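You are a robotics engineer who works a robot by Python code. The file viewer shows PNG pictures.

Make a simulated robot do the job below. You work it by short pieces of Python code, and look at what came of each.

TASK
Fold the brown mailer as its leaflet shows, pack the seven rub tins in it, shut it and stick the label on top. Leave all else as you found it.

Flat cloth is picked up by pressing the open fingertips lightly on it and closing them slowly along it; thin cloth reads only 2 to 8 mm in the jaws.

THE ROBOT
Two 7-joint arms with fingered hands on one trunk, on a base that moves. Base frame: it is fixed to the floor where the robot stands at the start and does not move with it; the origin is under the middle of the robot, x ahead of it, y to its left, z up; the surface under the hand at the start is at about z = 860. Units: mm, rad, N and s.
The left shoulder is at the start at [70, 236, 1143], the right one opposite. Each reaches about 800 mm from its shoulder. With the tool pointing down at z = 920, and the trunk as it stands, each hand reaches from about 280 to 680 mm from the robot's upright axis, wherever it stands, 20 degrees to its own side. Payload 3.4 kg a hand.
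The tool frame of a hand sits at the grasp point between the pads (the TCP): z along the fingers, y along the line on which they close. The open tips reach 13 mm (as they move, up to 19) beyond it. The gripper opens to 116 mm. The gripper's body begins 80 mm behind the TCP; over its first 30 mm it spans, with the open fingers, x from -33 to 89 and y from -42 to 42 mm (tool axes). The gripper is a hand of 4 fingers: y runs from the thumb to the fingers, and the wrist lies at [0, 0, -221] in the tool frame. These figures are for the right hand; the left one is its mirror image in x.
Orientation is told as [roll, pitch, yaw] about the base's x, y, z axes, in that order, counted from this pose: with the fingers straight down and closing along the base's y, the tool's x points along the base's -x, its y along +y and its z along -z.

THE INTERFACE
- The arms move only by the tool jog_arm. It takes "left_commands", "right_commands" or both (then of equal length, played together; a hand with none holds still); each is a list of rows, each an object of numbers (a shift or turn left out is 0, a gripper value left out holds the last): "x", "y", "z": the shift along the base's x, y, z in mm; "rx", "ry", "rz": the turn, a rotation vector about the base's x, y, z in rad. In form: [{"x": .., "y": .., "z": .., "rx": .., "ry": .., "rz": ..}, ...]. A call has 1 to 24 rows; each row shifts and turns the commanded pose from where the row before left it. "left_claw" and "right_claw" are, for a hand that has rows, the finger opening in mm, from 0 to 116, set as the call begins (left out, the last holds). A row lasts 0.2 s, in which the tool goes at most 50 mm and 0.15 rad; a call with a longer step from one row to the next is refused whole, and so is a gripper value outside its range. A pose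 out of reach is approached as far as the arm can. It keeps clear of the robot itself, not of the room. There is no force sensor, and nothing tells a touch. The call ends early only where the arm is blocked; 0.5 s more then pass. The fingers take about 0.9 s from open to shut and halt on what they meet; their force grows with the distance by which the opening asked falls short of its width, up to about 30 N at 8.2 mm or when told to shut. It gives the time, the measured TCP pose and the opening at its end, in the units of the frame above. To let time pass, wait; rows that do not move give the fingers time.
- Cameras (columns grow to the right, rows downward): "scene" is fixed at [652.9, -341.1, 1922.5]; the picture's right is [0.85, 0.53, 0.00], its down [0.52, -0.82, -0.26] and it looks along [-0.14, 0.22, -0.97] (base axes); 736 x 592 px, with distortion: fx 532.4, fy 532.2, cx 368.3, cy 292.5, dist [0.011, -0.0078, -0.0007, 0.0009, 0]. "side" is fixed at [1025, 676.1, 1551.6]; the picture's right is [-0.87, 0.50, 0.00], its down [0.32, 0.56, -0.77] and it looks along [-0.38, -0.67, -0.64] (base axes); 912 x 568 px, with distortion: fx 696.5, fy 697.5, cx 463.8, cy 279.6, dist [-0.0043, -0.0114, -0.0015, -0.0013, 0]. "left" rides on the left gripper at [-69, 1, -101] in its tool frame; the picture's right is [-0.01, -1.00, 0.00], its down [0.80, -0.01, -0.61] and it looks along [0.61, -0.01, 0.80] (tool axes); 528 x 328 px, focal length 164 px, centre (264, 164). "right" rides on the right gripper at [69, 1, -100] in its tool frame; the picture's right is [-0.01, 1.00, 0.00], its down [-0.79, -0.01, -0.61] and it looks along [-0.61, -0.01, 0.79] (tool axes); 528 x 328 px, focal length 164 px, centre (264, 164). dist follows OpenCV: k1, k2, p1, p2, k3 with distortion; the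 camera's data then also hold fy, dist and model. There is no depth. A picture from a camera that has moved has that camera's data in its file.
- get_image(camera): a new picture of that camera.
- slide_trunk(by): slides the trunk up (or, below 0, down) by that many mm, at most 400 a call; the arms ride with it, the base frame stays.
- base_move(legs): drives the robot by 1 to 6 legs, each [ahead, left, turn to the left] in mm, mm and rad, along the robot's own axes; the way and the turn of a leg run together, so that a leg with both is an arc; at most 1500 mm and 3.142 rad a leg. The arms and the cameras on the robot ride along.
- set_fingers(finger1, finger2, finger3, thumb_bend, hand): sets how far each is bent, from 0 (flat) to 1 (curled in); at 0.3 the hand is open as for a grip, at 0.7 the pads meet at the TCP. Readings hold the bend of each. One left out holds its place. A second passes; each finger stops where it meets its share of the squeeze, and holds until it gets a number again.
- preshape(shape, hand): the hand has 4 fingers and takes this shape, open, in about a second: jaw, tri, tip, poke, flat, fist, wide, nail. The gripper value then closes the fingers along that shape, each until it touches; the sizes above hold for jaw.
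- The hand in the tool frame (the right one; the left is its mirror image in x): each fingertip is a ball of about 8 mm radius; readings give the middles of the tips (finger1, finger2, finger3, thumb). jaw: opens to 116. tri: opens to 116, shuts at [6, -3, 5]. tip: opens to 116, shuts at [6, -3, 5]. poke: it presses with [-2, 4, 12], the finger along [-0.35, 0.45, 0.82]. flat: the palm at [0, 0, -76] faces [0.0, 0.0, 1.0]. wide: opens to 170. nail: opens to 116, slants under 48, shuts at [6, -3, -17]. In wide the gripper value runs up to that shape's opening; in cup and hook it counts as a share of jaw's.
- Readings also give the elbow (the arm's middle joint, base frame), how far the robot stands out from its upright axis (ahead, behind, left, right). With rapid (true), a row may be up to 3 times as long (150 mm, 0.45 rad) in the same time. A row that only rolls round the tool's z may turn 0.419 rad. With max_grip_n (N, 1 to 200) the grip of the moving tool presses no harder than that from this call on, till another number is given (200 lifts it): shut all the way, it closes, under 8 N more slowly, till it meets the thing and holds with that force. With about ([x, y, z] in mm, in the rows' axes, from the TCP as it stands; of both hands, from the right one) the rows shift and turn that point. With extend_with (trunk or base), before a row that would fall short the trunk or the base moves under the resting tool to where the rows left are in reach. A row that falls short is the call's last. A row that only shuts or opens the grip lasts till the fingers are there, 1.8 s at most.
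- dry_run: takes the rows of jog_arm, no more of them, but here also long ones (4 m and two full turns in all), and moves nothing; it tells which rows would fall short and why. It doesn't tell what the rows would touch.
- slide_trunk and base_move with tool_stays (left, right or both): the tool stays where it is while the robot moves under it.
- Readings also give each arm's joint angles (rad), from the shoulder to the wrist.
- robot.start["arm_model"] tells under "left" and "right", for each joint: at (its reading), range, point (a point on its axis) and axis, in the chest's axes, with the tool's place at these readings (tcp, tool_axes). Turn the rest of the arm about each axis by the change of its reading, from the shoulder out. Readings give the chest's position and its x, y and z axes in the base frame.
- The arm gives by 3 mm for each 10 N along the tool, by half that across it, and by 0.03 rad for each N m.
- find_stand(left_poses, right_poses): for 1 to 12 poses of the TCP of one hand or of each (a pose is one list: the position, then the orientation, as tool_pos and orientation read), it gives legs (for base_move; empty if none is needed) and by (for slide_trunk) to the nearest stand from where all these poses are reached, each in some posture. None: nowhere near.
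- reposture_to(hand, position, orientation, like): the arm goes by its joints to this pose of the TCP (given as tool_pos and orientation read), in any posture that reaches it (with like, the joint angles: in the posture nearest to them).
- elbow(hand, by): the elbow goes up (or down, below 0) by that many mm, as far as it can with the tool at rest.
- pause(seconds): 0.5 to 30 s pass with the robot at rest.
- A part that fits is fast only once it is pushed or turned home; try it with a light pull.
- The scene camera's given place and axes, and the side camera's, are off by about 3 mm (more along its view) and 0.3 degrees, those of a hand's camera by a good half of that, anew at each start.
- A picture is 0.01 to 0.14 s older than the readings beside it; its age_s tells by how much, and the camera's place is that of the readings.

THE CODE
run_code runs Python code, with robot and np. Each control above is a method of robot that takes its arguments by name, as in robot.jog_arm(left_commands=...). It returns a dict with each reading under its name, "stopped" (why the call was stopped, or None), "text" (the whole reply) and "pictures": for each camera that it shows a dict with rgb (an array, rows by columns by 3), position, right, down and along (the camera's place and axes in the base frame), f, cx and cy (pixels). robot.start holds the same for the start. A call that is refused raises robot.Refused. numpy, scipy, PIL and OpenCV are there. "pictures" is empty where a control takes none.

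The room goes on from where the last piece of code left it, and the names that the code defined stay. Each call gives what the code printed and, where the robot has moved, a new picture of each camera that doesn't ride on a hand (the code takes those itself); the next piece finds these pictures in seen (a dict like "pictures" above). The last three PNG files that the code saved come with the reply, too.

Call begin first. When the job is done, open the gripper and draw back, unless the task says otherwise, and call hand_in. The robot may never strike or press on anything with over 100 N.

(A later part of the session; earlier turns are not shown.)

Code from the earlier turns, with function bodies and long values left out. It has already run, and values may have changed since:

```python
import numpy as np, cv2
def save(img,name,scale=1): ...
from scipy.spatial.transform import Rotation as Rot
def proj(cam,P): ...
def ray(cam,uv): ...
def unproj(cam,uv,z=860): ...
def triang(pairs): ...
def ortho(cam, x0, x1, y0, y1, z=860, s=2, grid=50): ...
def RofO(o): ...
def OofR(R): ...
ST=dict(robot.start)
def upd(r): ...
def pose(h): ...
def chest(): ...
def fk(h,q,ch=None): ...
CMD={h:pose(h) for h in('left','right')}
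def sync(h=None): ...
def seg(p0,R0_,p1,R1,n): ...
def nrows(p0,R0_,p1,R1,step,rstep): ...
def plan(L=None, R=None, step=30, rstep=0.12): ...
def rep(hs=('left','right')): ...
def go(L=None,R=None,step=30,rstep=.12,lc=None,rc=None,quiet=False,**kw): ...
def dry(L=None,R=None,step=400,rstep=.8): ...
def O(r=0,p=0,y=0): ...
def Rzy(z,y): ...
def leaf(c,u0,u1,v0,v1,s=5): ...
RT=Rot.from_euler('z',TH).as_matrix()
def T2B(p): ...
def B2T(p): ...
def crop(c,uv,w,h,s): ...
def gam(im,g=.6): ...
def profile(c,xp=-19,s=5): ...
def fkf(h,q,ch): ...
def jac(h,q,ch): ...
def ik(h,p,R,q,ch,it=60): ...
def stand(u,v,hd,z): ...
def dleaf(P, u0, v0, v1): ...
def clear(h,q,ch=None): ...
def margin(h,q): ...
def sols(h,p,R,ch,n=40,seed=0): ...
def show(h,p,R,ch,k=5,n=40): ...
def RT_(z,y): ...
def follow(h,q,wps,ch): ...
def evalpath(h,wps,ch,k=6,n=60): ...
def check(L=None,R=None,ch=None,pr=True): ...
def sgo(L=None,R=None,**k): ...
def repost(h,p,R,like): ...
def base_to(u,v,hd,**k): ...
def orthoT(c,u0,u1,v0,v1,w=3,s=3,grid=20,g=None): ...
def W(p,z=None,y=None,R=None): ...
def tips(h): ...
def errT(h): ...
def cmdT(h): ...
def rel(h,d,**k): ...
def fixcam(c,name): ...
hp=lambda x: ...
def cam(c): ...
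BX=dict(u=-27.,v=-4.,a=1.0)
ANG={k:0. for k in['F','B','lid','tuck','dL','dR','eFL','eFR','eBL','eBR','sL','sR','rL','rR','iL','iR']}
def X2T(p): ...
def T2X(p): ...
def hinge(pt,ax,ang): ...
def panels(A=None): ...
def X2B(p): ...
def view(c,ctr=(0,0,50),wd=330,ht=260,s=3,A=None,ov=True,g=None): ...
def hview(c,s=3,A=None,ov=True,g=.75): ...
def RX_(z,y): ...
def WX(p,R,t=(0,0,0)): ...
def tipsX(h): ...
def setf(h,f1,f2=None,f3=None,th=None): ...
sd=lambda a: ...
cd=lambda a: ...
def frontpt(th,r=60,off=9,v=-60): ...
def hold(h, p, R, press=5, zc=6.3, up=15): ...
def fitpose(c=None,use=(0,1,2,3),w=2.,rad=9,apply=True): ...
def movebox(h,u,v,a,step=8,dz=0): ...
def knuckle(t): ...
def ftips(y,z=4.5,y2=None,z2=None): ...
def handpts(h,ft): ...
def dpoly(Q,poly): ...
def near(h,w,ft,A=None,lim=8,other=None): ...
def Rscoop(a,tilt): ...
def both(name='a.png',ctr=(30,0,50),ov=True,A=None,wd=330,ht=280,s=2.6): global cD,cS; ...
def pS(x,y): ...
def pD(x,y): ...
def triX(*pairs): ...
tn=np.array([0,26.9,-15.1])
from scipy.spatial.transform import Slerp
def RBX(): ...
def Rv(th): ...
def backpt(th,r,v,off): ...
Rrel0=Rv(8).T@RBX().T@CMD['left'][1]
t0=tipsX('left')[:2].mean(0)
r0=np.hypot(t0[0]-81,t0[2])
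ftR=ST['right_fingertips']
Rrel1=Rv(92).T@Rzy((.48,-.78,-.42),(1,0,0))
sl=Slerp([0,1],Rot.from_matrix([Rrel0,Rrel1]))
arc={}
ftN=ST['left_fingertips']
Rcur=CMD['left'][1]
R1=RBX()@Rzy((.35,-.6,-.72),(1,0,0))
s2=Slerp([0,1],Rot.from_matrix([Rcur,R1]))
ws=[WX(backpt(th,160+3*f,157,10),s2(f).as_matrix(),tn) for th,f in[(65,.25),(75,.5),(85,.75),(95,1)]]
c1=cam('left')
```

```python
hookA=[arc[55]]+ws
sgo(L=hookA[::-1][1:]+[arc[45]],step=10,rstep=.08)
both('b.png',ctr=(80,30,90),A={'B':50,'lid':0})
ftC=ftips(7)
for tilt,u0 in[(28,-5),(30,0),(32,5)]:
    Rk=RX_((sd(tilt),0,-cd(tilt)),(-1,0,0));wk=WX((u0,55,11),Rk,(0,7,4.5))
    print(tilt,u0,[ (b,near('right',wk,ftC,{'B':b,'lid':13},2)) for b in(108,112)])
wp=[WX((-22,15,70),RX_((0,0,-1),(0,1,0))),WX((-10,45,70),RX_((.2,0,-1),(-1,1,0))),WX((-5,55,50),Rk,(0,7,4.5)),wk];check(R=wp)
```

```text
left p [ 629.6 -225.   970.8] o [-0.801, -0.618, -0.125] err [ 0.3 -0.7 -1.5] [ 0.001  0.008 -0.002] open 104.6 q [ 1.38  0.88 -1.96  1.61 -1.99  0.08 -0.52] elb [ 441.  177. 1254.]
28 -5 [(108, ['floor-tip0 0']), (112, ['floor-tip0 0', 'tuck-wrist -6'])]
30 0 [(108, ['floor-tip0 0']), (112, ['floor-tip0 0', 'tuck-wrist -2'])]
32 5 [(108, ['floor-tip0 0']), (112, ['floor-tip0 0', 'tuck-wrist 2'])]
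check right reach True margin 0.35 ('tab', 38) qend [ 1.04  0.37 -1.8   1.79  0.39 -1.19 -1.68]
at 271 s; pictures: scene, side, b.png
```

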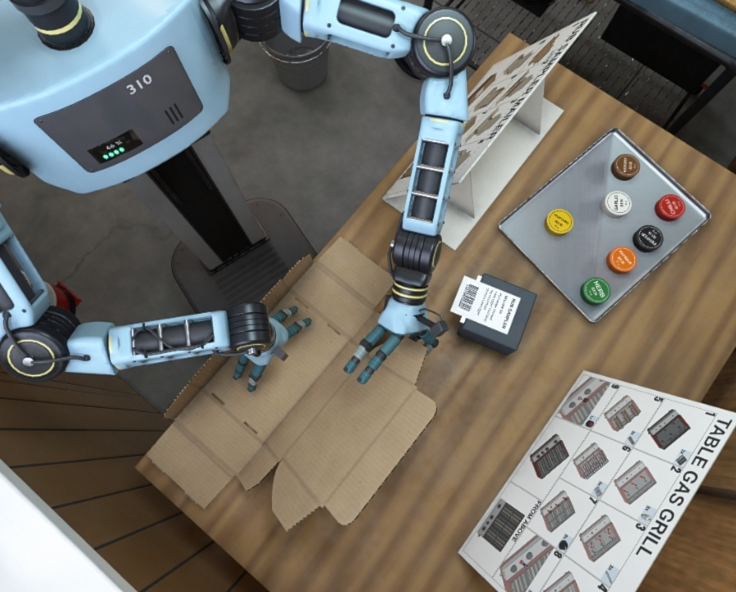

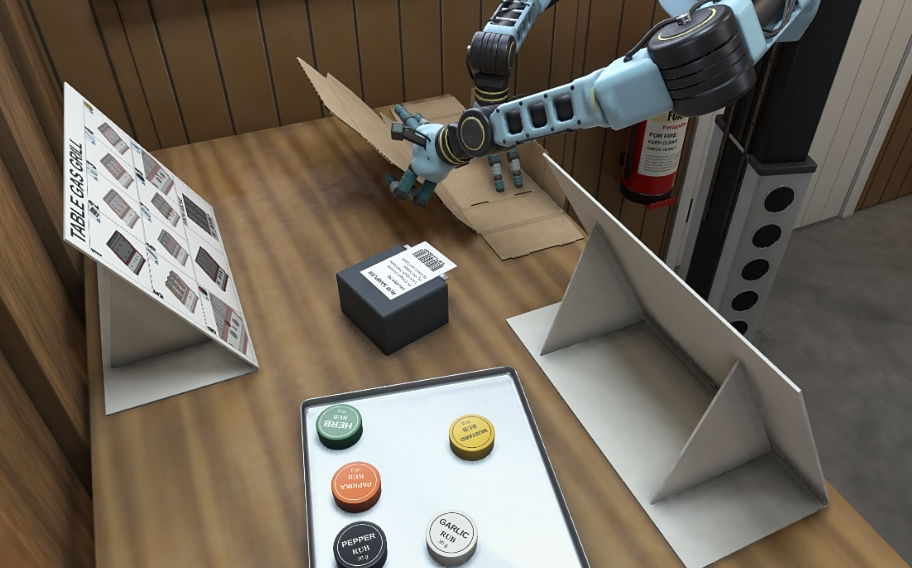

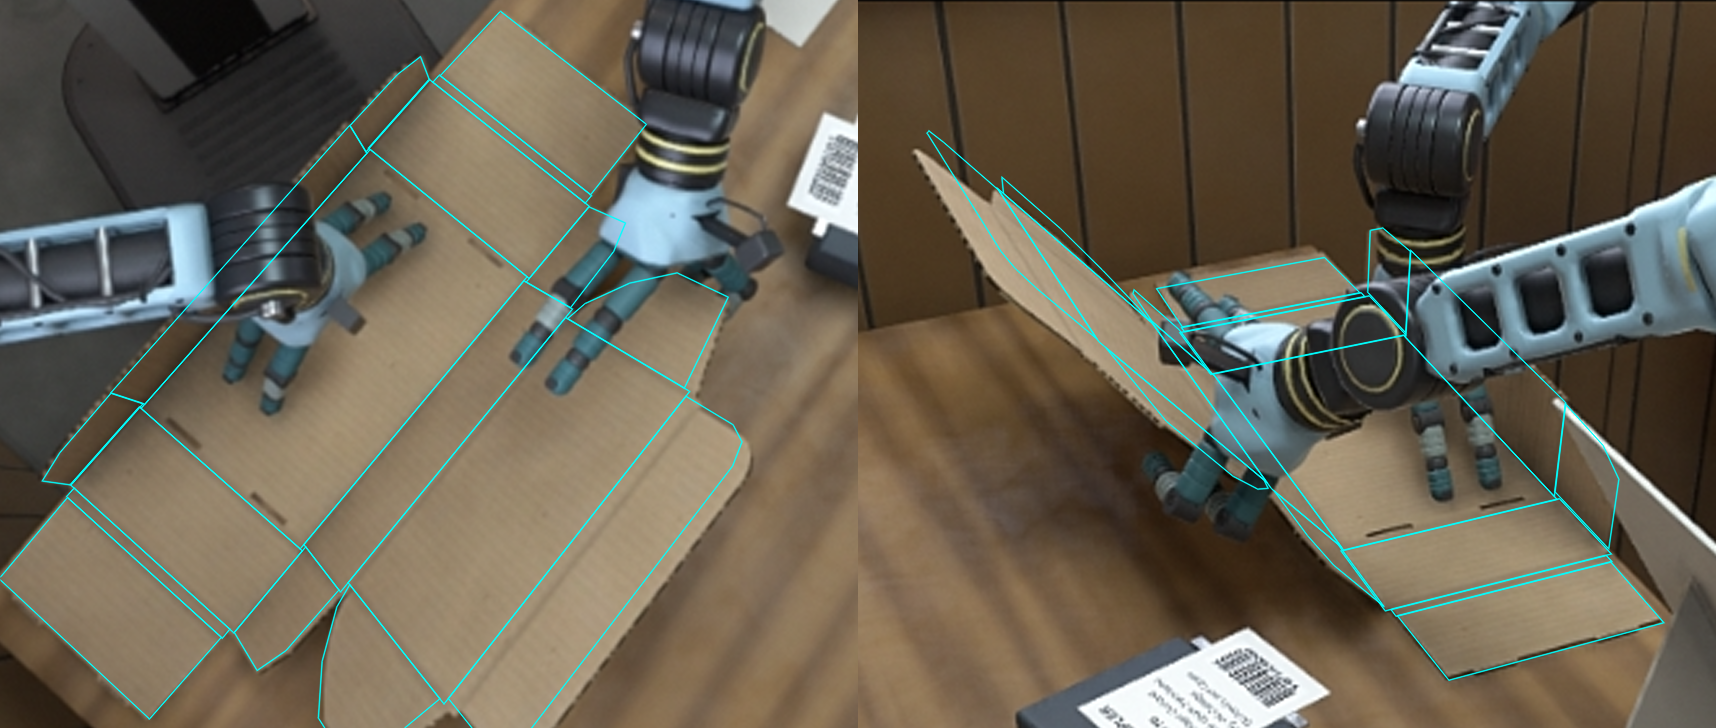

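```python
Rk=RX_((sd(33),0,-cd(33)),(-1,0,0));tk=(0,7,4.5)
sgo(R=[WX((-22,15,75),RX_((0,0,-1),(0,1,0)))],step=15,quiet=True)
go(R=(None,None),rc=0,quiet=True)
sgo(R=[WX((-5,40,60),RX_((.2,0,-1),(-1,1,0))),WX((10,50,35),Rk,tk)])
fitpose()
e=errT('right');CMD['right']=(CMD['right'][0]+RT@e*.7,CMD['right'][1])
sgo(R=[WX((10,50,15),Rk,tk)],step=8,quiet=True)
sgo(R=[WX((10,50,6.5),Rk,tk)],step=3);print(np.round(tipsX('right'),1),errT('right'))
upd(robot.set_fingers(finger3=.15,thumb_bend=.15,hand='left'));upd(robot.pause(seconds=.8));ftN=ST['left_fingertips'];print(ftN)
Ra=RBX()@Rzy((.35,-.6,-.72),(1,0,0));Rb=RBX()@Rzy((.3,-.7,-.65),(1,0,.45));s3=Slerp([0,1],Rot.from_matrix([Ra,Rb]))
ws2=[WX(backpt(th,163,157,10),s3(f).as_matrix(),tn) for th,f in[(103,.3),(110,.55),(116,.8),(122,1)]]
for w,th in zip(ws2,(103,110,116,122)):print(th,near('left',w,ftN,{'B':th-9,'lid':13,'dL':14},3,(CMD['right'],ftC)))
check(L=hookA+ws2)
```

```text
right p [ 440.4 -277.2  902.8] o [-0.577, -0.001, 1.451] err [-1.1  2.2  0.2] [ 0.001 -0.001  0.002] open 0.2 q [ 1.06  0.39 -1.77  1.86  0.41 -1.23 -1.69] elb [ 179. -523. 1168.]
slot 0 [1.   1.25] 0.52; slot 1 [0. 1.] 0.84; slot 2 [ 0.  -0.5] 0.77; slot 3 [-0.25 -0.75] 0.88; 
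pose [-83.1 -57.2] -0.96
right p [ 440.6 -280.8  876.1] o [-0.58, 0.002, 1.45] err [-0.8 -1.3  2. ] [-0.002 -0.004  0.001] open 0.2 q [ 1.02  0.38 -1.79  1.78  0.36 -1.18 -1.68] elb [ 175. -518. 1158.]
[[ 9.1 30.1 10.5]
 [11.6 67.  10.8]
 [20.1 67.9 14.6]
 [18.3 30.4 14.6]] [-0.62968067 -1.41102367  2.0135092 ]
[[-18.5, 26.2, -15.4], [19.2, 27.0, -15.0], [18.8, -79.3, -1.4], [-19.2, -80.1, -2.2]]
103 ['dL-tip0 2', 'HAND tip3-back 21']
110 ['dL-tip0 3', 'HAND tip3-back 25']
116 ['dL-tip0 3']
122 ['eFL-tip2 -1']
check left reach True margin 0.00 ('leaf', 21) qend [ 1.19  1.23 -1.89  2.38 -2.86  0.5  -1.26]
at 285 s; pictures: scene, side
```

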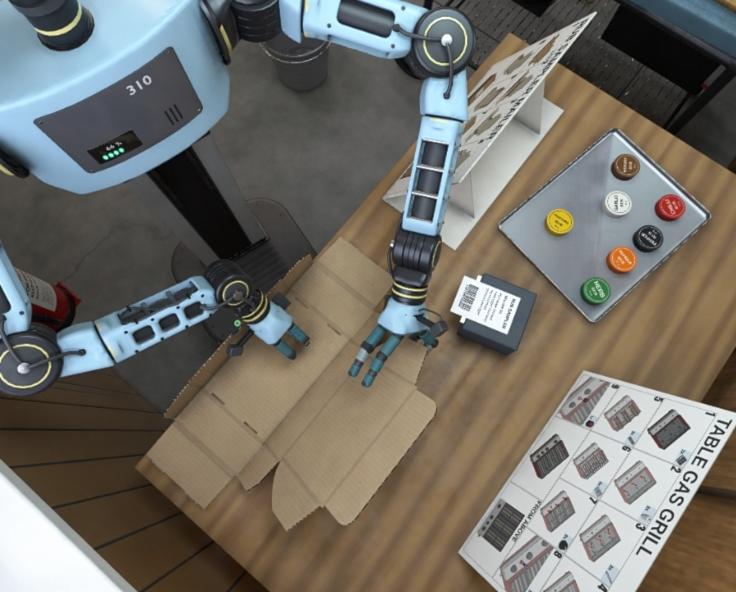

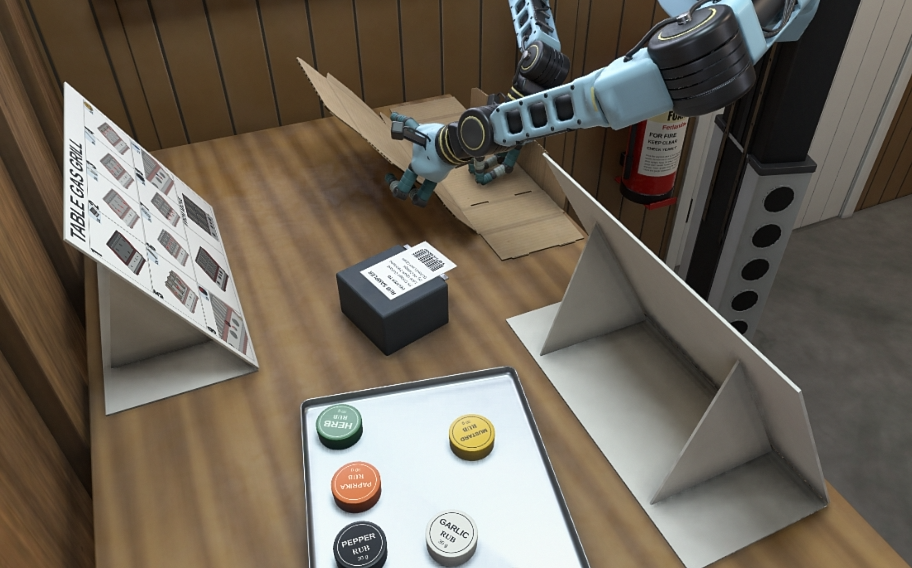

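```python
rel('right',(0,0,-3),step=2,quiet=True);print(errT('right'))
Rb=RBX()@Rzy((.22,-.62,-.75),(1,0,.1));s3=Slerp([0,1],Rot.from_matrix([Ra,Rb]))
ws2=[WX(backpt(th,163,157,10),s3(f).as_matrix(),tn) for th,f in[(103,.3),(110,.55),(116,.8),(122,1)]]
for w,th in zip(ws2,(103,110,116,122)):print(th,near('left',w,ftN,{'B':th-9,'lid':13,'dL':14},3,(CMD['right'],ftC)))
check(L=hookA+ws2)
sgo(L=hookA+ws2[:2],step=10,rstep=.08);print(errT('right'))
both('b.png',ctr=(30,30,110),A={'B':101,'lid':13,'dL':14});save(hview(cam('left'),2,{'B':101,'lid':13,'dL':14}),'l.png')
```

```text
[-0.53530476 -0.39559608  4.4135092 ]
103 ['HAND tip3-neck 25']
110 ['HAND tip3-neck 25']
116 []
122 ['dL-tip1 2']
check left reach True margin 0.15 ('leaf', 23) qend [ 1.6   1.11 -2.2   2.37 -2.55  0.54 -1.12]
left p [ 452.1 -187.  1001. ] o [0.305, -0.686, -1.732] err [-0.3 -0.6 -0.1] [-0.002  0.005  0.   ] open 93.6 q [ 1.51  1.13 -2.07  2.31 -2.52  0.56 -1.14] elb [ 410.  232. 1290.]
[-0.34685322 -0.2752382   4.4135092 ]
at 292 s; pictures: scene, side, b.png, l.png
```

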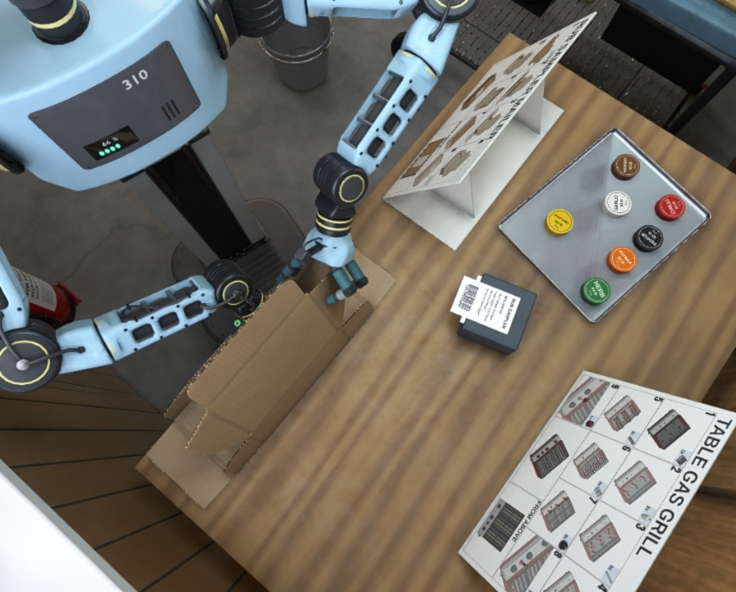

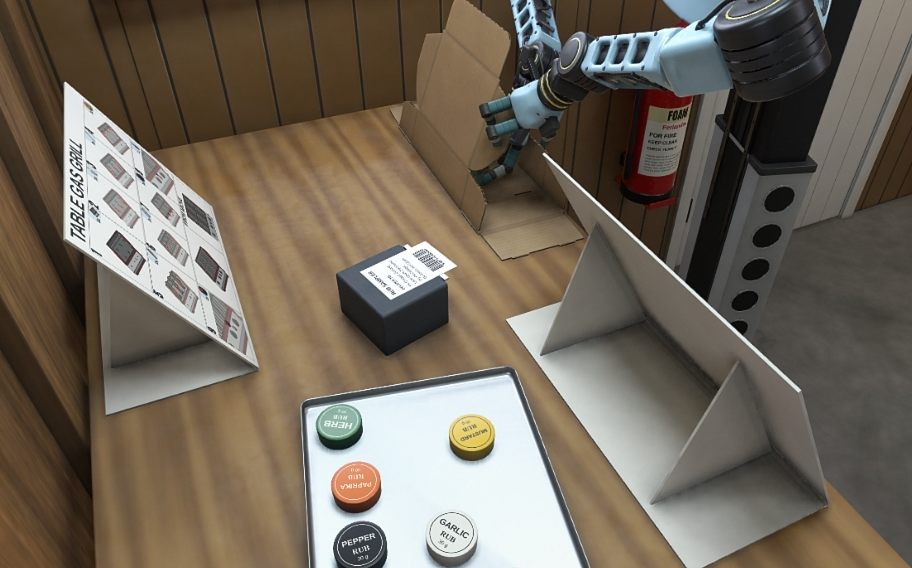

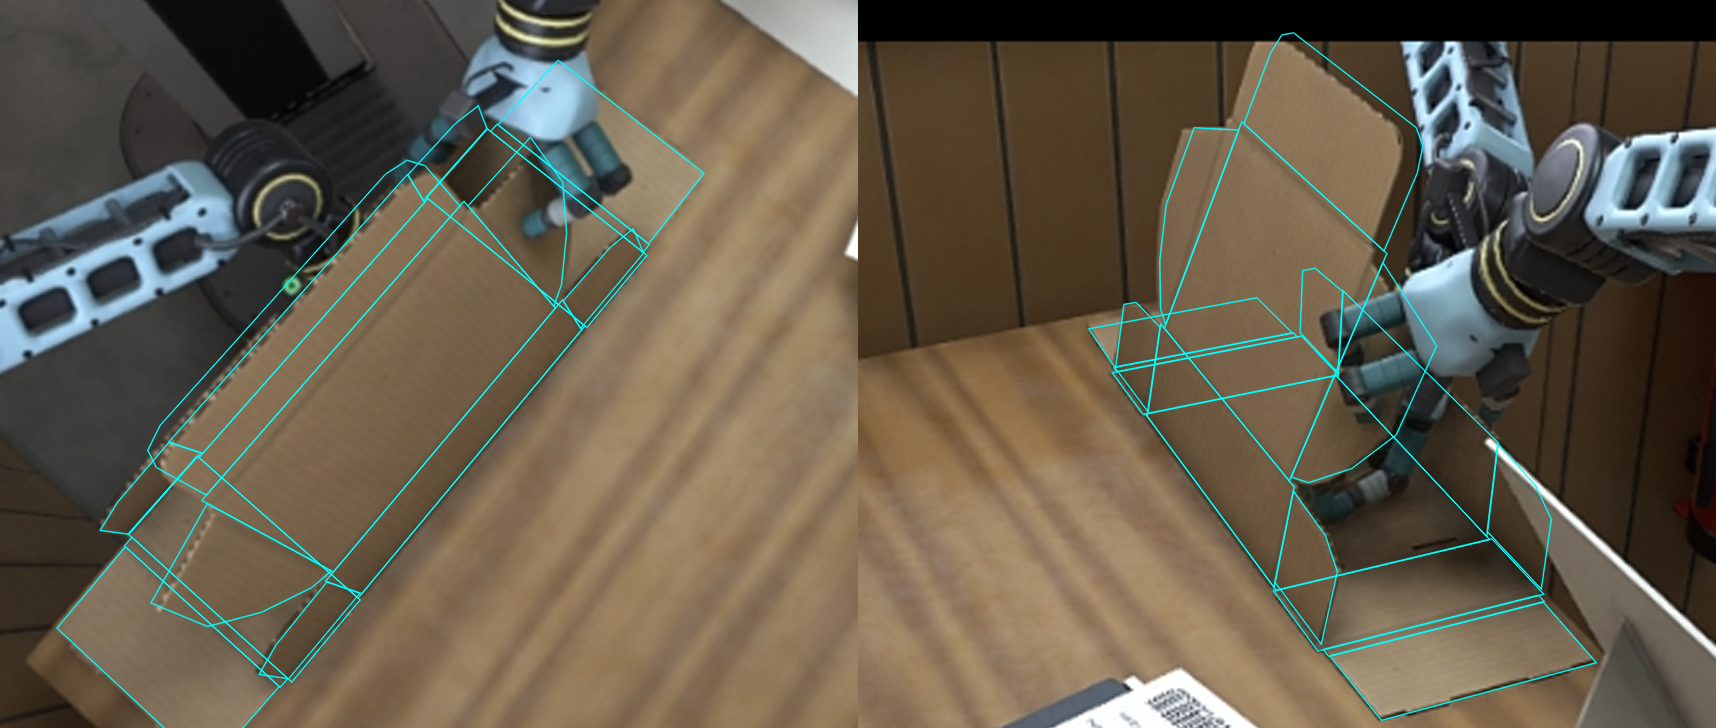

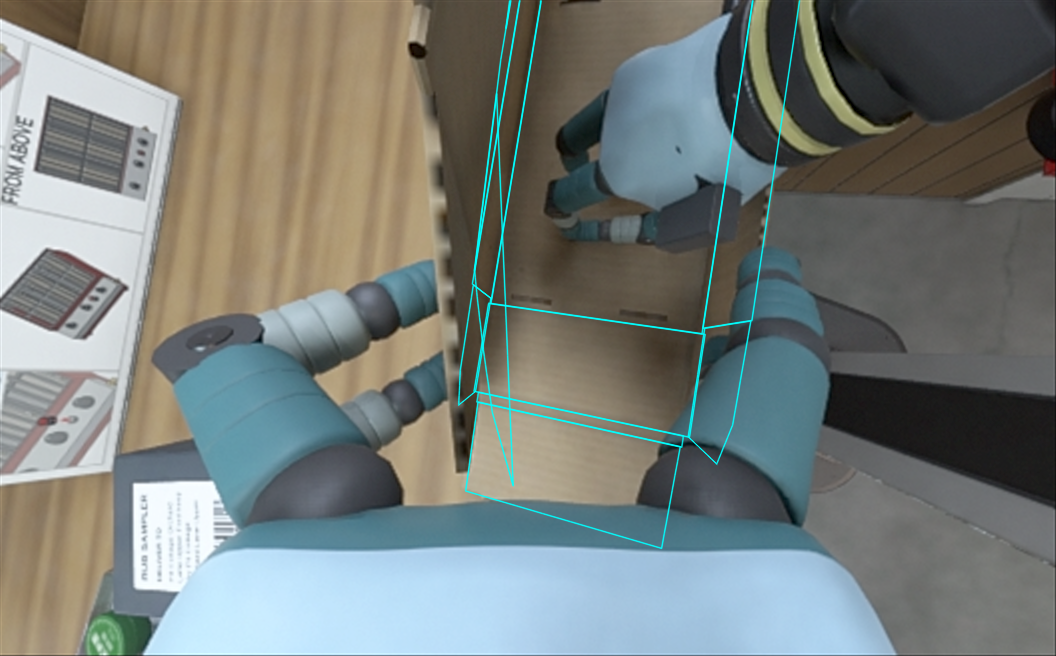

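```python
ws2.append(WX(backpt(126,163,157,10),Rb,tn))
print(near('left',ws2[-1],ftN,{'B':119,'lid':9,'dL':10},3,(CMD['right'],ftC)),near('right',CMD['right'],ftC,{'B':119,'lid':9},5))
sgo(L=ws2[2:],step=8,rstep=.08);print(errT('right'))
both('b.png',ctr=(20,30,100),A={'B':119,'lid':9,'dL':10})
sgo(L=(hookA+ws2)[::-1][1:-1],step=12,rstep=.1)
both('a.png',ctr=(60,30,100),A={'B':78})
```

```text
['dL-tip1 -2'] ['floor-tip0 -7', 'floor-dist1 -4', 'F-body 3', 'lid-wrist -0', 'tuck-wrist -14', 'table-tip0 -4']
left p [ 411.7 -179.   981.7] o [0.269, -0.675, -1.764] err [ 1.5  0.8 -1. ] [0.001 0.003 0.006] open 93.5 q [ 1.42  1.14 -2.09  2.37 -2.62  0.57 -1.13] elb [ 408.  238. 1278.]
[-0.34685322 -0.2752382   4.3135092 ]
left p [ 578.9 -215.9 1000.7] o [-0.445, -0.878, -0.684] err [-0.9 -0.3 -1.3] [-0.002  0.005 -0.001] open 93.5 q [ 1.37  1.02 -1.9   1.85 -2.18  0.18 -0.84] elb [ 427.  211. 1267.]
at 298 s; pictures: scene, side, b.png, a.png
```

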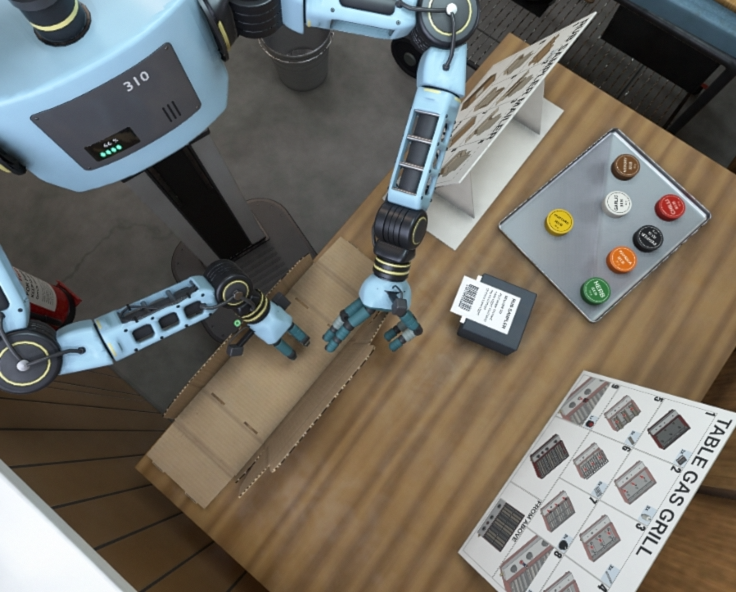

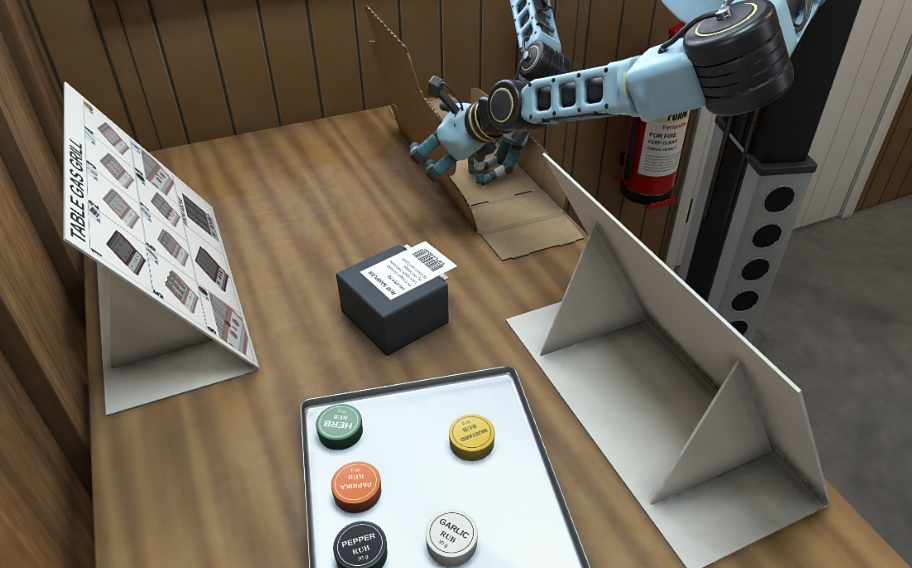

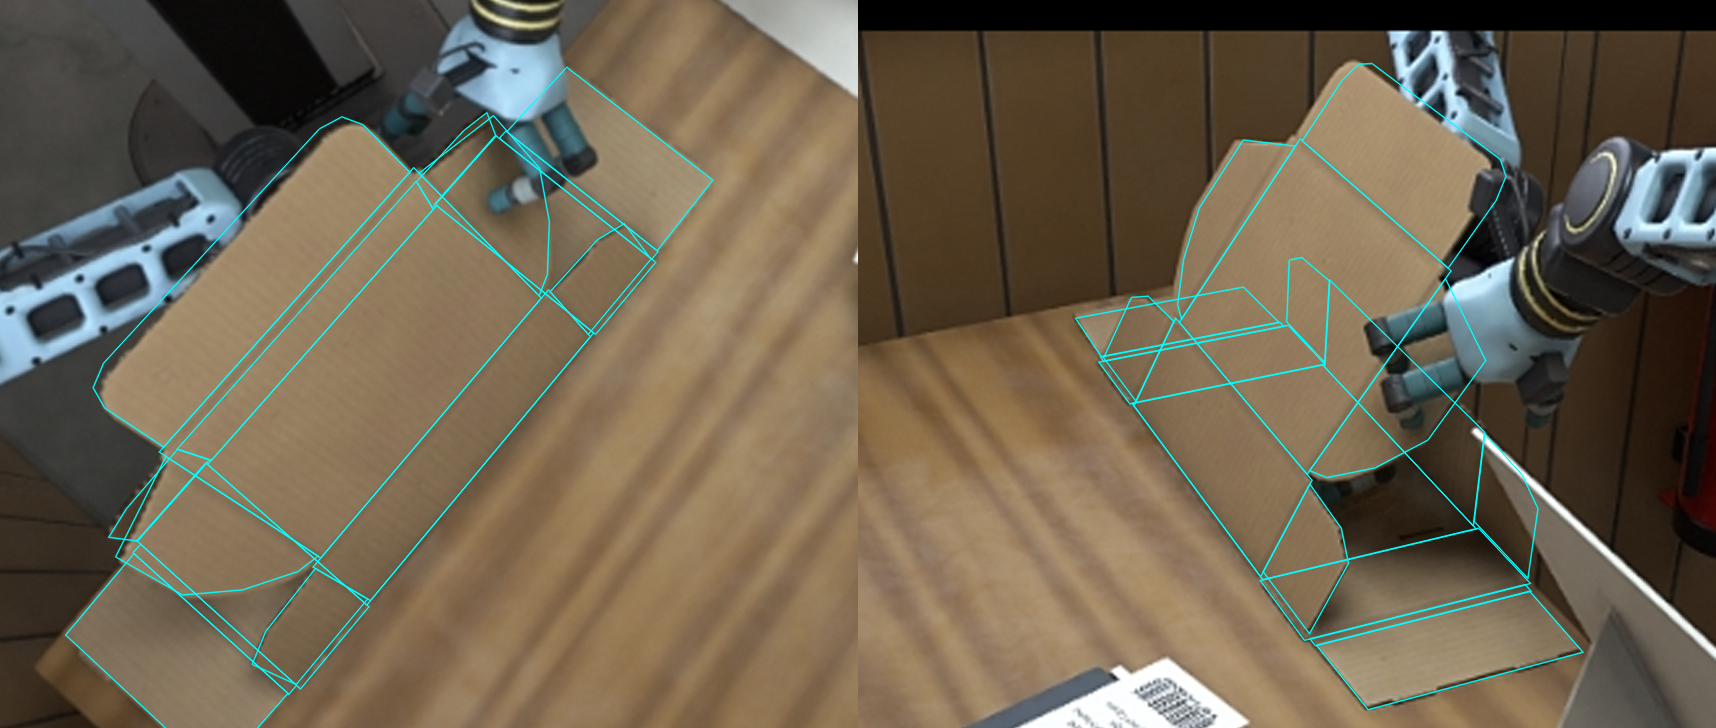

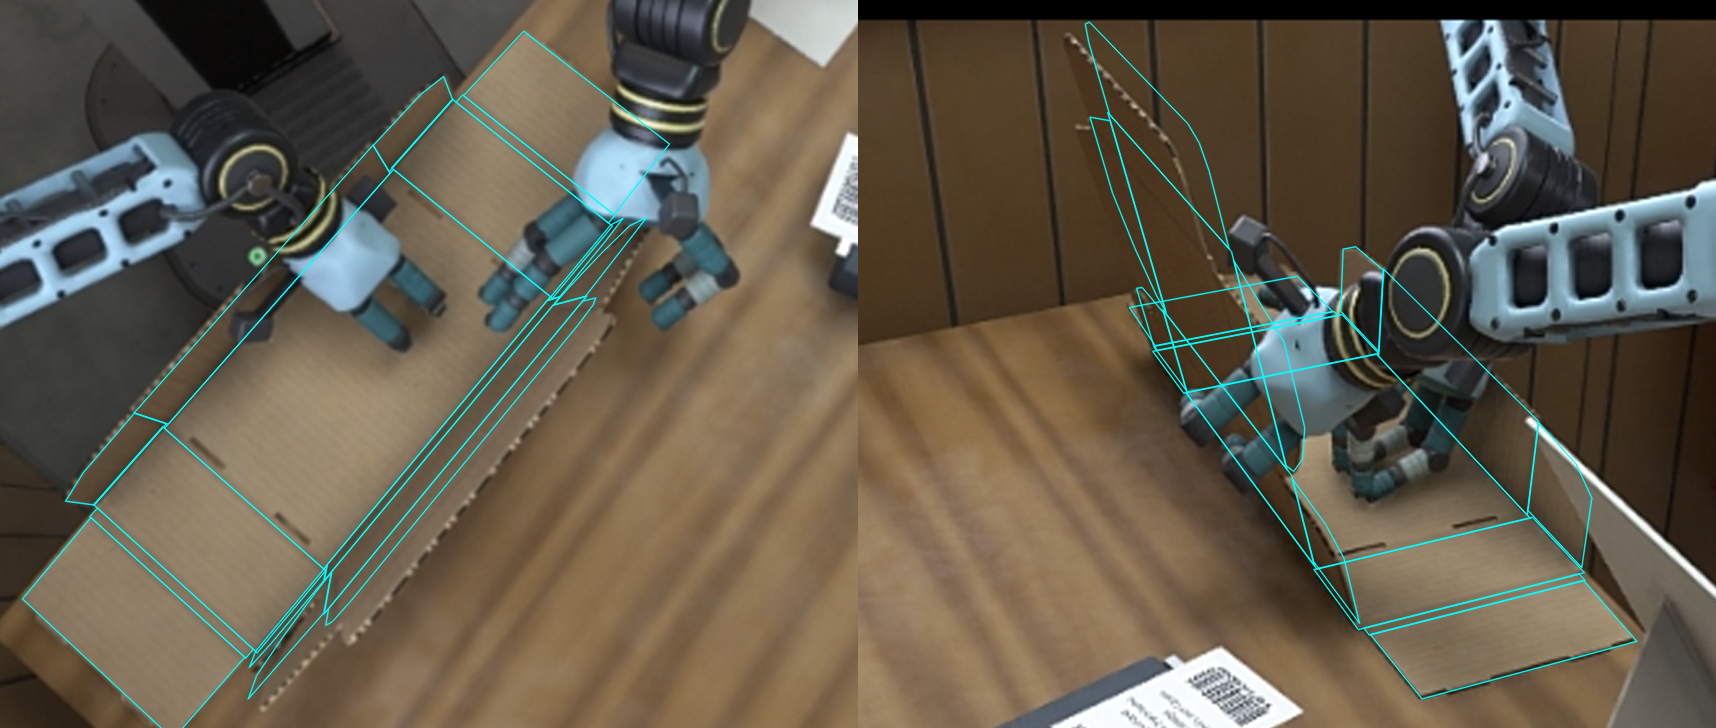

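```python
ANG['B']=75.
p,R=CMD['left']
print([near('left',(p-R[:,2]*d+RT@np.array([0,.4*d,0]),R),ftN,None,4) for d in(0,20,40,60)])
sgo(L=[(p-R[:,2]*55+RT@np.array([0,25,0]),R)],step=12)
upd(robot.preshape(shape='jaw',hand='left'));go(L=(None,None),lc=0,quiet=True)
rel('right',(-3,0,20),quiet=True)
def Rzx(z,x):
    z=np.array(z,float);z/=np.linalg.norm(z);x=np.array(x,float);x-=z*(x@z);x/=np.linalg.norm(x);return np.stack([x,np.cross(z,x),z],1)
def nB(th): return np.array([-sd(th),0,cd(th)])
tpL=(19,0,4.5)
def pushB(th,v=72):
    f=np.clip((th-75)/58,0,1);z=np.array([-.48,-.7,-.52])*(1-f)+np.array([-.1,-.7,-.7])*f
    return WX(backpt(th,54,v,9.5),RBX()@Rzx(z,nB(min(max(th,75),105))),tpL)
for th in(62,75,90,105,120,133):print(th,near('left',pushB(th),ftC,{'B':max(th,75),'lid':min(0,(127-th)*1.3)},4,(wk,ftC)))
print(near('right',WX((10,50,11),Rk,tk),ftC,{'B':133,'lid':-8},3))
ch=stand(-448,112,-17.5,ST['chest position'][2]);print(ST['chest position'])
check(L=[(pushB(62)[0]+RT@np.array([0,60,90]),pushB(62)[1])]+[pushB(t) for t in(62,75,90,105,120,133)],ch=ch)
```

```text
[['dL-body -2'], [], [], []]
left p [ 568.5 -147.  1033.3] o [-0.439, -0.88, -0.687] err [ 0.9  1.3 -0.4] [-0.     0.002  0.001] open 93.5 q [ 1.83  1.22 -2.38  2.02 -1.63  0.07 -1.36] elb [ 396.  254. 1324.]
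62 []
75 ['B-tip3 0', 'B-dist3 3']
90 ['B-tip0 0', 'B-dist0 3']
105 ['B-tip3 1', 'B-dist3 4']
120 ['B-tip0 -1', 'B-dist0 2', 'HAND dist3-prox2 24']
133 ['B-tip0 -2', 'B-dist0 1', 'HAND dist3-prox2 12']
['floor-tip0 0', 'B-dist2 -5', 'B-prox2 1', 'lid-body -11', 'lid-prox3 -10', 'lid-neck -8', 'lid-dist2 -7', 'lid-wrist -6', 'tuck-wrist -26', 'tuck-neck -9']
[36.6, -114.8, 1313.5]
check left reach True margin 0.24 ('leaf', 16) qend [ 1.46  0.64 -2.23  1.65 -0.59  0.24 -1.47]
at 307 s; pictures: scene, side
```

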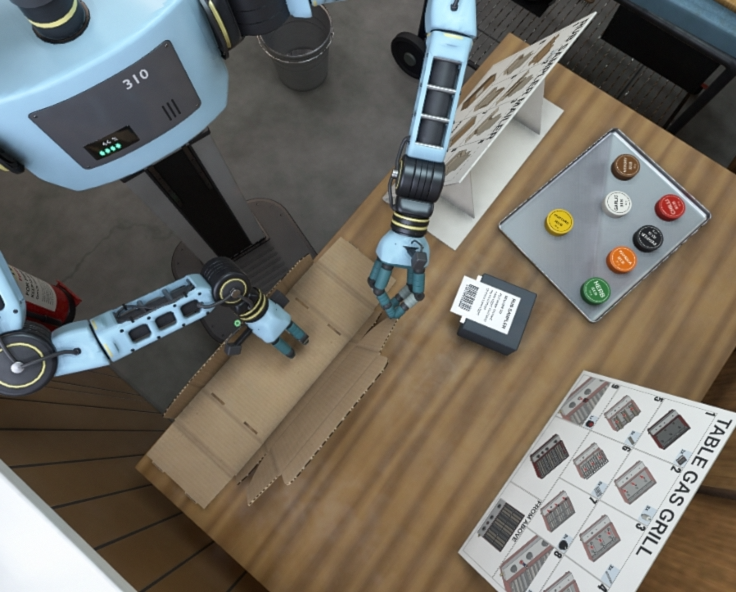

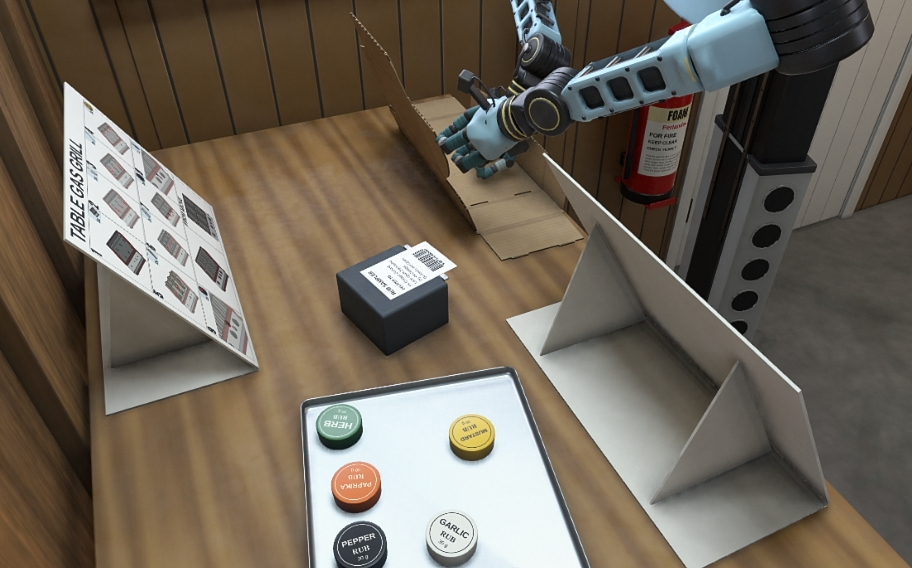

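```python
ANG['B']=72.
sgo(R=[WX((-10,45,90),RX_((.3,0,-1),(-1,0,0))),WX((-60,30,130),RX_((.45,0,-1),(-1,1,0))),WX((-140,30,95),RX_((sd(50),0,-cd(50)),(0,1,0)))])
fitpose();both(ctr=(40,30,100))
ftW=ftips(82,-3.5);tsR=(-19,0,-3.5)
Rst=RX_((sd(55),0,-cd(55)),(0,1,0))
print(near('right',WX((-81-3-8,35,48),Rst,tsR),ftW,{'B':135}))
old=dict(BX);BX['u']=-66
for st in[(-493,112,-17.5),(-450,112,-17.5),(-430,100,-17.5),(-430,80,-15)]:
    ch=stand(*st,1313);print(st)
    evalpath('left',[pushB(t) for t in(62,75,90,105,120,135)],ch,3,30)
    evalpath('right',[WX((-110,35,48),Rst,tsR),WX((-92,35,48),Rst,tsR)],ch,2,20)
BX.update(old);rep()
```

```text
check right reach True margin 0.08 ('sill', -1) qend [ 0.51  0.76 -1.76  2.4  -0.5  -1.47 -0.09]
Traceback (most recent call last):
  File "code53", line 3, in <module>
    sgo(R=[WX((-10,45,90),RX_((.3,0,-1),(-1,0,0))),WX((-60,30,130),RX_((.45,0,-1),(-1,1,0))),WX((-140,30,95),RX_((sd(50),0,-cd(50)),(0,1,0)))])
    ~~~^^^^^^^^^^^^^^^^^^^^^^^^^^^^^^^^^^^^^^^^^^^^^^^^^^^^^^^^^^^^^^^^^^^^^^^^^^^^^^^^^^^^^^^^^^^^^^^^^^^^^^^^^^^^^^^^^^^^^^^^^^^^^^^^^^^^^^^^
  File "code14", line 16, in sgo
    if not check(L,R,pr=False): raise RuntimeError('check failed')
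                                ^^^^^^^^^^^^^^^^^^^^^^^^^^^^^^^^^^
RuntimeError: check failed
at 307 s; pictures: none, as the robot has not moved
```

```python
def elb(h,by):
    c=CMD[h];upd(robot.elbow(hand=h,by=by));p,R=pose(h);CMD[h]=((c[0]+p)/2,c[1]);print(h,'elbowT',np.round(B2T(ST[h+'_elbow'])),np.round(ST[h+'_joint angles'],2),clear(h,np.array(ST[h+'_joint angles'])))
sgo(R=[WX((-5,45,70),RX_((.4,0,-1),(-1,0,0)))])
elb('right',-100)
sgo(R=[WX((-20,45,110),RX_((.4,0,-1),(-1,0,0))),WX((-70,30,130),RX_((.5,0,-1),(-1,1,0))),WX((-140,30,95),RX_((sd(50),0,-cd(50)),(0,1,0)))])
fitpose();both(ctr=(40,30,100))
ftW=ftips(82,-3.5);tsR=(-19,0,-3.5)
Rst=RX_((sd(55),0,-cd(55)),(0,1,0))
print(near('right',WX((-81-3-8,35,48),Rst,tsR),ftW,{'B':135}))
old=dict(BX);BX['u']=-66
for st in[(-450,112,-17.5),(-430,100,-17.5),(-430,80,-15)]:
    ch=stand(*st,1313);print(st)
    evalpath('left',[pushB(t) for t in(62,75,90,105,120,135)],ch,3,30)
    evalpath('right',[WX((-110,35,48),Rst,tsR),WX((-92,35,48),Rst,tsR)],ch,2,20)
BX.update(old);rep()
```

```text
right p [ 421.3 -284.   929.6] o [-0.383, -0.004, 1.451] err [-1.2 -1.8 -0.4] [ 0.004 -0.003  0.002] open 0.2 q [ 1.13  0.42 -1.69  1.89  0.71 -1.31 -1.82] elb [ 184. -535. 1194.]
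right elbowT [-362. -248.  237.] [ 0.63  0.35 -1.19  1.89  0.41 -1.55 -2.19] ('sill', 83)
right p [ 287.5 -280.9  955.4] o [0.009, -0.875, -0.133] err [ 0.8 -0.2  0.4] [ 0.005 -0.003 -0.005] open 0.2 q [-0.23  0.66 -1.11  2.42 -0.65 -1.21 -0.55] elb [ -96. -479. 1077.]
slot 0 [2.5  1.25] 0.66; slot 1 [1.75 0.75] 0.83; slot 2 [ 0.25 -0.5 ] 0.79; slot 3 [-0.25 -1.  ] 0.89; 
pose [-82.  -57.1] -1.43
['F-tip2 0', 'F-dist2 7', 'eFL-tip1 5']
(-450, 112, -17.5)
   right m0.39 ('tab', 63) [-0.55  0.47 -0.85  2.13 -0.96 -0.78 -0.49] [-598. -198.  227.] -> [-0.49  0.45 -0.85  2.1  -0.89 -0.79 -0.53]
   right m0.39 ('sill', 58) [-0.03  0.69 -1.37  2.13 -0.85 -1.13 -0.15] [-502. -278.  225.] -> [ 0.01  0.67 -1.35  2.1  -0.8  -1.12 -0.18]
(-430, 100, -17.5)
   left m0.35 ('tab', 33) [ 0.83  0.06 -0.24  0.39 -1.96  1.61 -1.46] [-81. 249. 289.] -> [ 0.11  0.2  -0.28  1.67 -2.2   1.38 -1.24]
   left m0.27 ('tab', 33) [ 0.83  0.    0.04  0.37  0.91 -1.65  1.65] [-82. 242. 290.] -> [ 0.07 -0.05 -0.06  1.67  0.73 -1.56  1.74]
   left m0.35 ('leaf', 32) [ 0.85  0.11 -0.5   0.39 -1.69  1.56 -1.45] [-78. 255. 291.] -> [ 0.21  0.43 -0.51  1.67 -2.    1.19 -1.12]
   right m0.38 ('tab', 63) [-0.53  0.52 -0.96  2.13 -1.04 -0.85 -0.38] [-576. -222.  230.] -> [-0.48  0.49 -0.95  2.11 -0.98 -0.85 -0.43]
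   right m0.19 ('tab', 63) [-0.96  0.06 -0.53  2.13 -0.97 -0.36 -0.92] [-637.  -82.  276.] -> [-0.88  0.07 -0.56  2.11 -0.91 -0.42 -0.95]
(-430, 80, -15)
   right m0.41 ('tab', 63) [-0.56  0.46 -0.97  2.1  -1.11 -0.88 -0.36] [-568. -230.  228.] -> [-0.51  0.43 -0.95  2.09 -1.05 -0.88 -0.41]
   right m0.41 ('sill', 26) [ 0.5   0.56 -1.99  2.1  -0.7  -1.55  0.18] [-353. -310.  232.] -> [ 0.53  0.55 -1.96  2.09 -0.66 -1.52  0.17]
left p [ 567.4 -147.4 1033.9] o [-0.442, -0.878, -0.686] err [-0.2  0.9  0.2] [-0.     0.004 -0.001] open 0.0 q [ 1.85  1.23 -2.37  2.04 -1.58  0.1  -1.4 ] elb [ 392.  262. 1314.]
right p [ 287.5 -280.9  955.4] o [0.009, -0.875, -0.133] err [ 0.8 -0.2  0.4] [ 0.005 -0.003 -0.005] open 0.2 q [-0.23  0.66 -1.11  2.42 -0.65 -1.21 -0.55] elb [ -96. -479. 1077.]
at 313 s; pictures: scene, side, a.png
```

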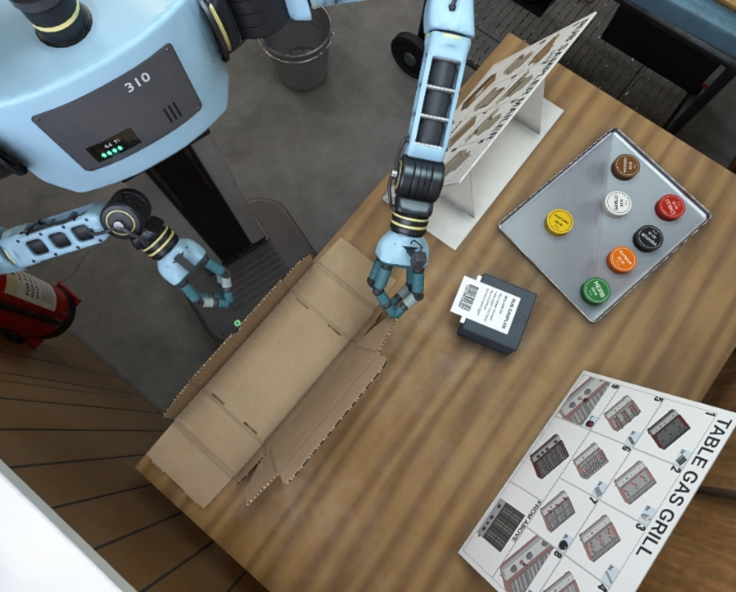

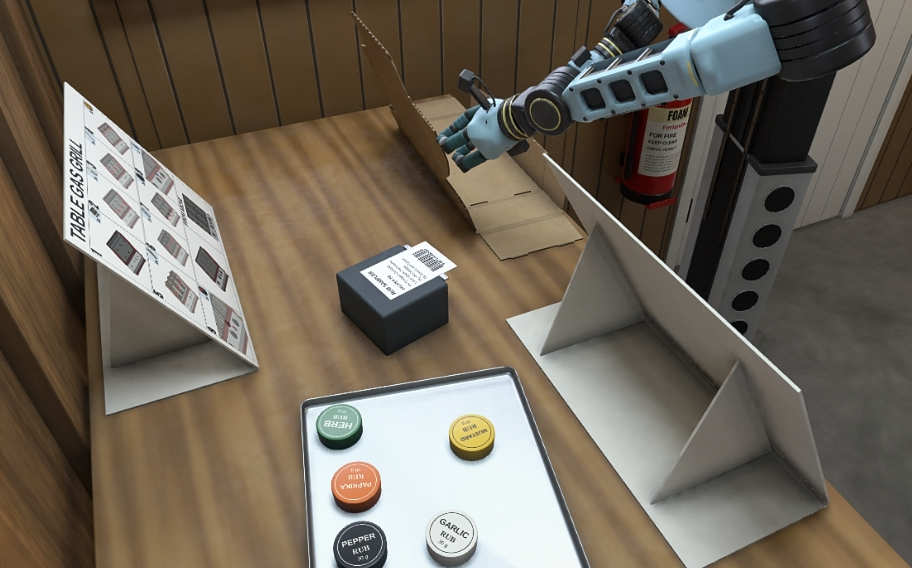

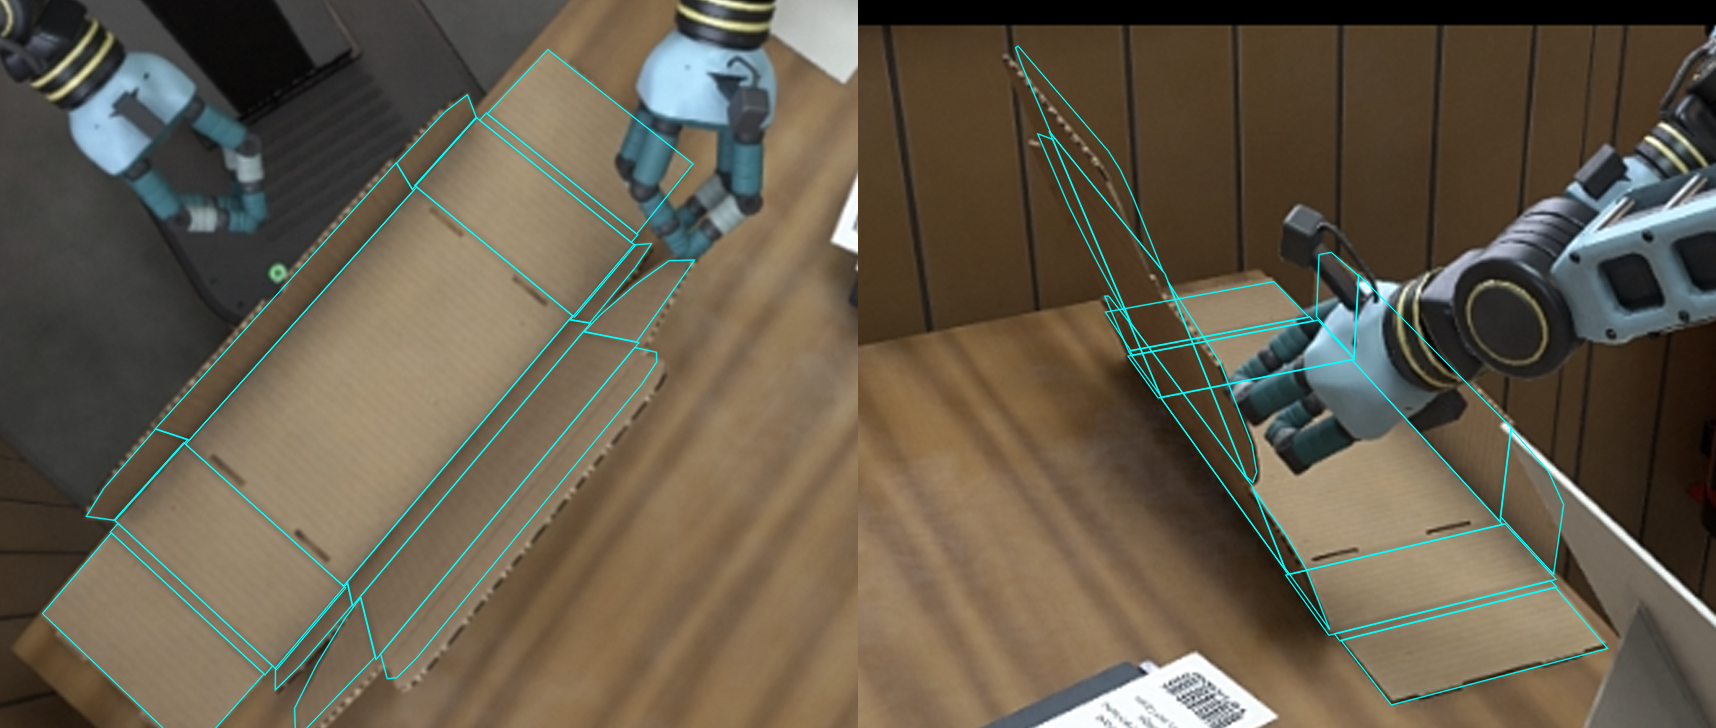

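```python
ANG.update(F=86.,lid=-2.)
sgo(L=[(CMD['left'][0]+RT@np.array([0,50,20]),None)])
setf('right',.12)
Rst=RT@Rzy((sd(55),0,-cd(55)),(0,1,0))
sgo(R=[WX((-108,35,48),Rst,tsR)],step=15)
print(np.round(tipsX('right'),1))
sgo(R=[WX((-79,35,48),Rst,tsR)],step=4)
fitpose(rad=20);fitpose();print(np.round(tipsX('right'),1))
c_=CMD['right'];base_to(-452,112,-17.5,tool_stays='right')
fitpose();print(np.round(tipsX('right'),1));both()
```

```text
left p [ 573.9  -98.5 1053.2] o [-0.444, -0.877, -0.682] err [ 1.1  0.1 -0.5] [-0.001  0.006  0.002] open 0.0 q [ 1.79  1.46 -2.21  2.07 -1.18  0.29 -1.91] elb [ 347.  298. 1301.]
right p [ 313.  -277.7  891.4] o [0.003, -0.957, -0.11] err [0.5 0.3 1. ] [ 0.002  0.003 -0.003] open 150.2 q [-0.2   0.61 -1.11  2.13 -0.8  -0.98 -0.37] elb [ -84. -471. 1070.]
[[-131.9  116.6   18.3]
 [-109.5  117.2   49.6]
 [-106.3  -47.6   48.9]
 [-128.2  -48.6   18.6]]
right p [ 341.1 -281.8  890.7] o [0.004, -0.958, -0.112] err [-0.2 -0.1  0.3] [ 0.002  0.002 -0.004] open 150.2 q [-0.13  0.56 -1.09  2.08 -0.72 -0.97 -0.42] elb [ -60. -467. 1060.]
slot 0 [12.75  2.25] 0.67; slot 1 [11.75  3.75] 0.92; slot 2 [17.    0.75] 0.79; slot 3 [17.  2.] 0.9; 
pose [-67.3 -55.2] -0.36
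slot 0 [0.25 0.75] 0.67; slot 1 [-0.5   0.75] 0.92; slot 2 [ 0.25 -0.75] 0.79; slot 3 [ 0. -1.] 0.9; 
pose [-67.3 -55.3] -0.32
[[-115.8  116.3   17.6]
 [ -93.4  116.5   48.9]
 [ -92.4  -47.2   47.9]
 [-115.5  -48.9   17.8]]
stand [-452.  113.] -17.4 [72.3, -119.3, 1307.0]
left p [ 614.3 -101.2 1054.1] o [-0.441, -0.877, -0.685] err [0. 0. 0.] [0. 0. 0.] open 0.0 q [ 1.79  1.47 -2.21  2.07 -1.18  0.29 -1.91] elb [ 385.  295. 1297.]
right p [ 339.7 -281.3  891.9] o [0.005, -0.958, -0.112] err [0. 0. 0.] [0. 0. 0.] open 150.2 q [-0.24  0.63 -1.11  2.15 -0.84 -0.98 -0.35] elb [ -52. -474. 1073.]
slot 0 [2.25 1.  ] 0.73; slot 1 [1.75 0.5 ] 0.93; slot 2 [ 2.   -0.75] 0.8; slot 3 [ 1.25 -1.  ] 0.92; 
pose [-65.5 -55.4] -0.42
[[-119.3  116.5   18.8]
 [ -96.5  117.2   50.1]
 [ -96.2  -47.6   49.1]
 [-118.6  -48.7   19. ]]
at 322 s; pictures: scene, side, a.png
```

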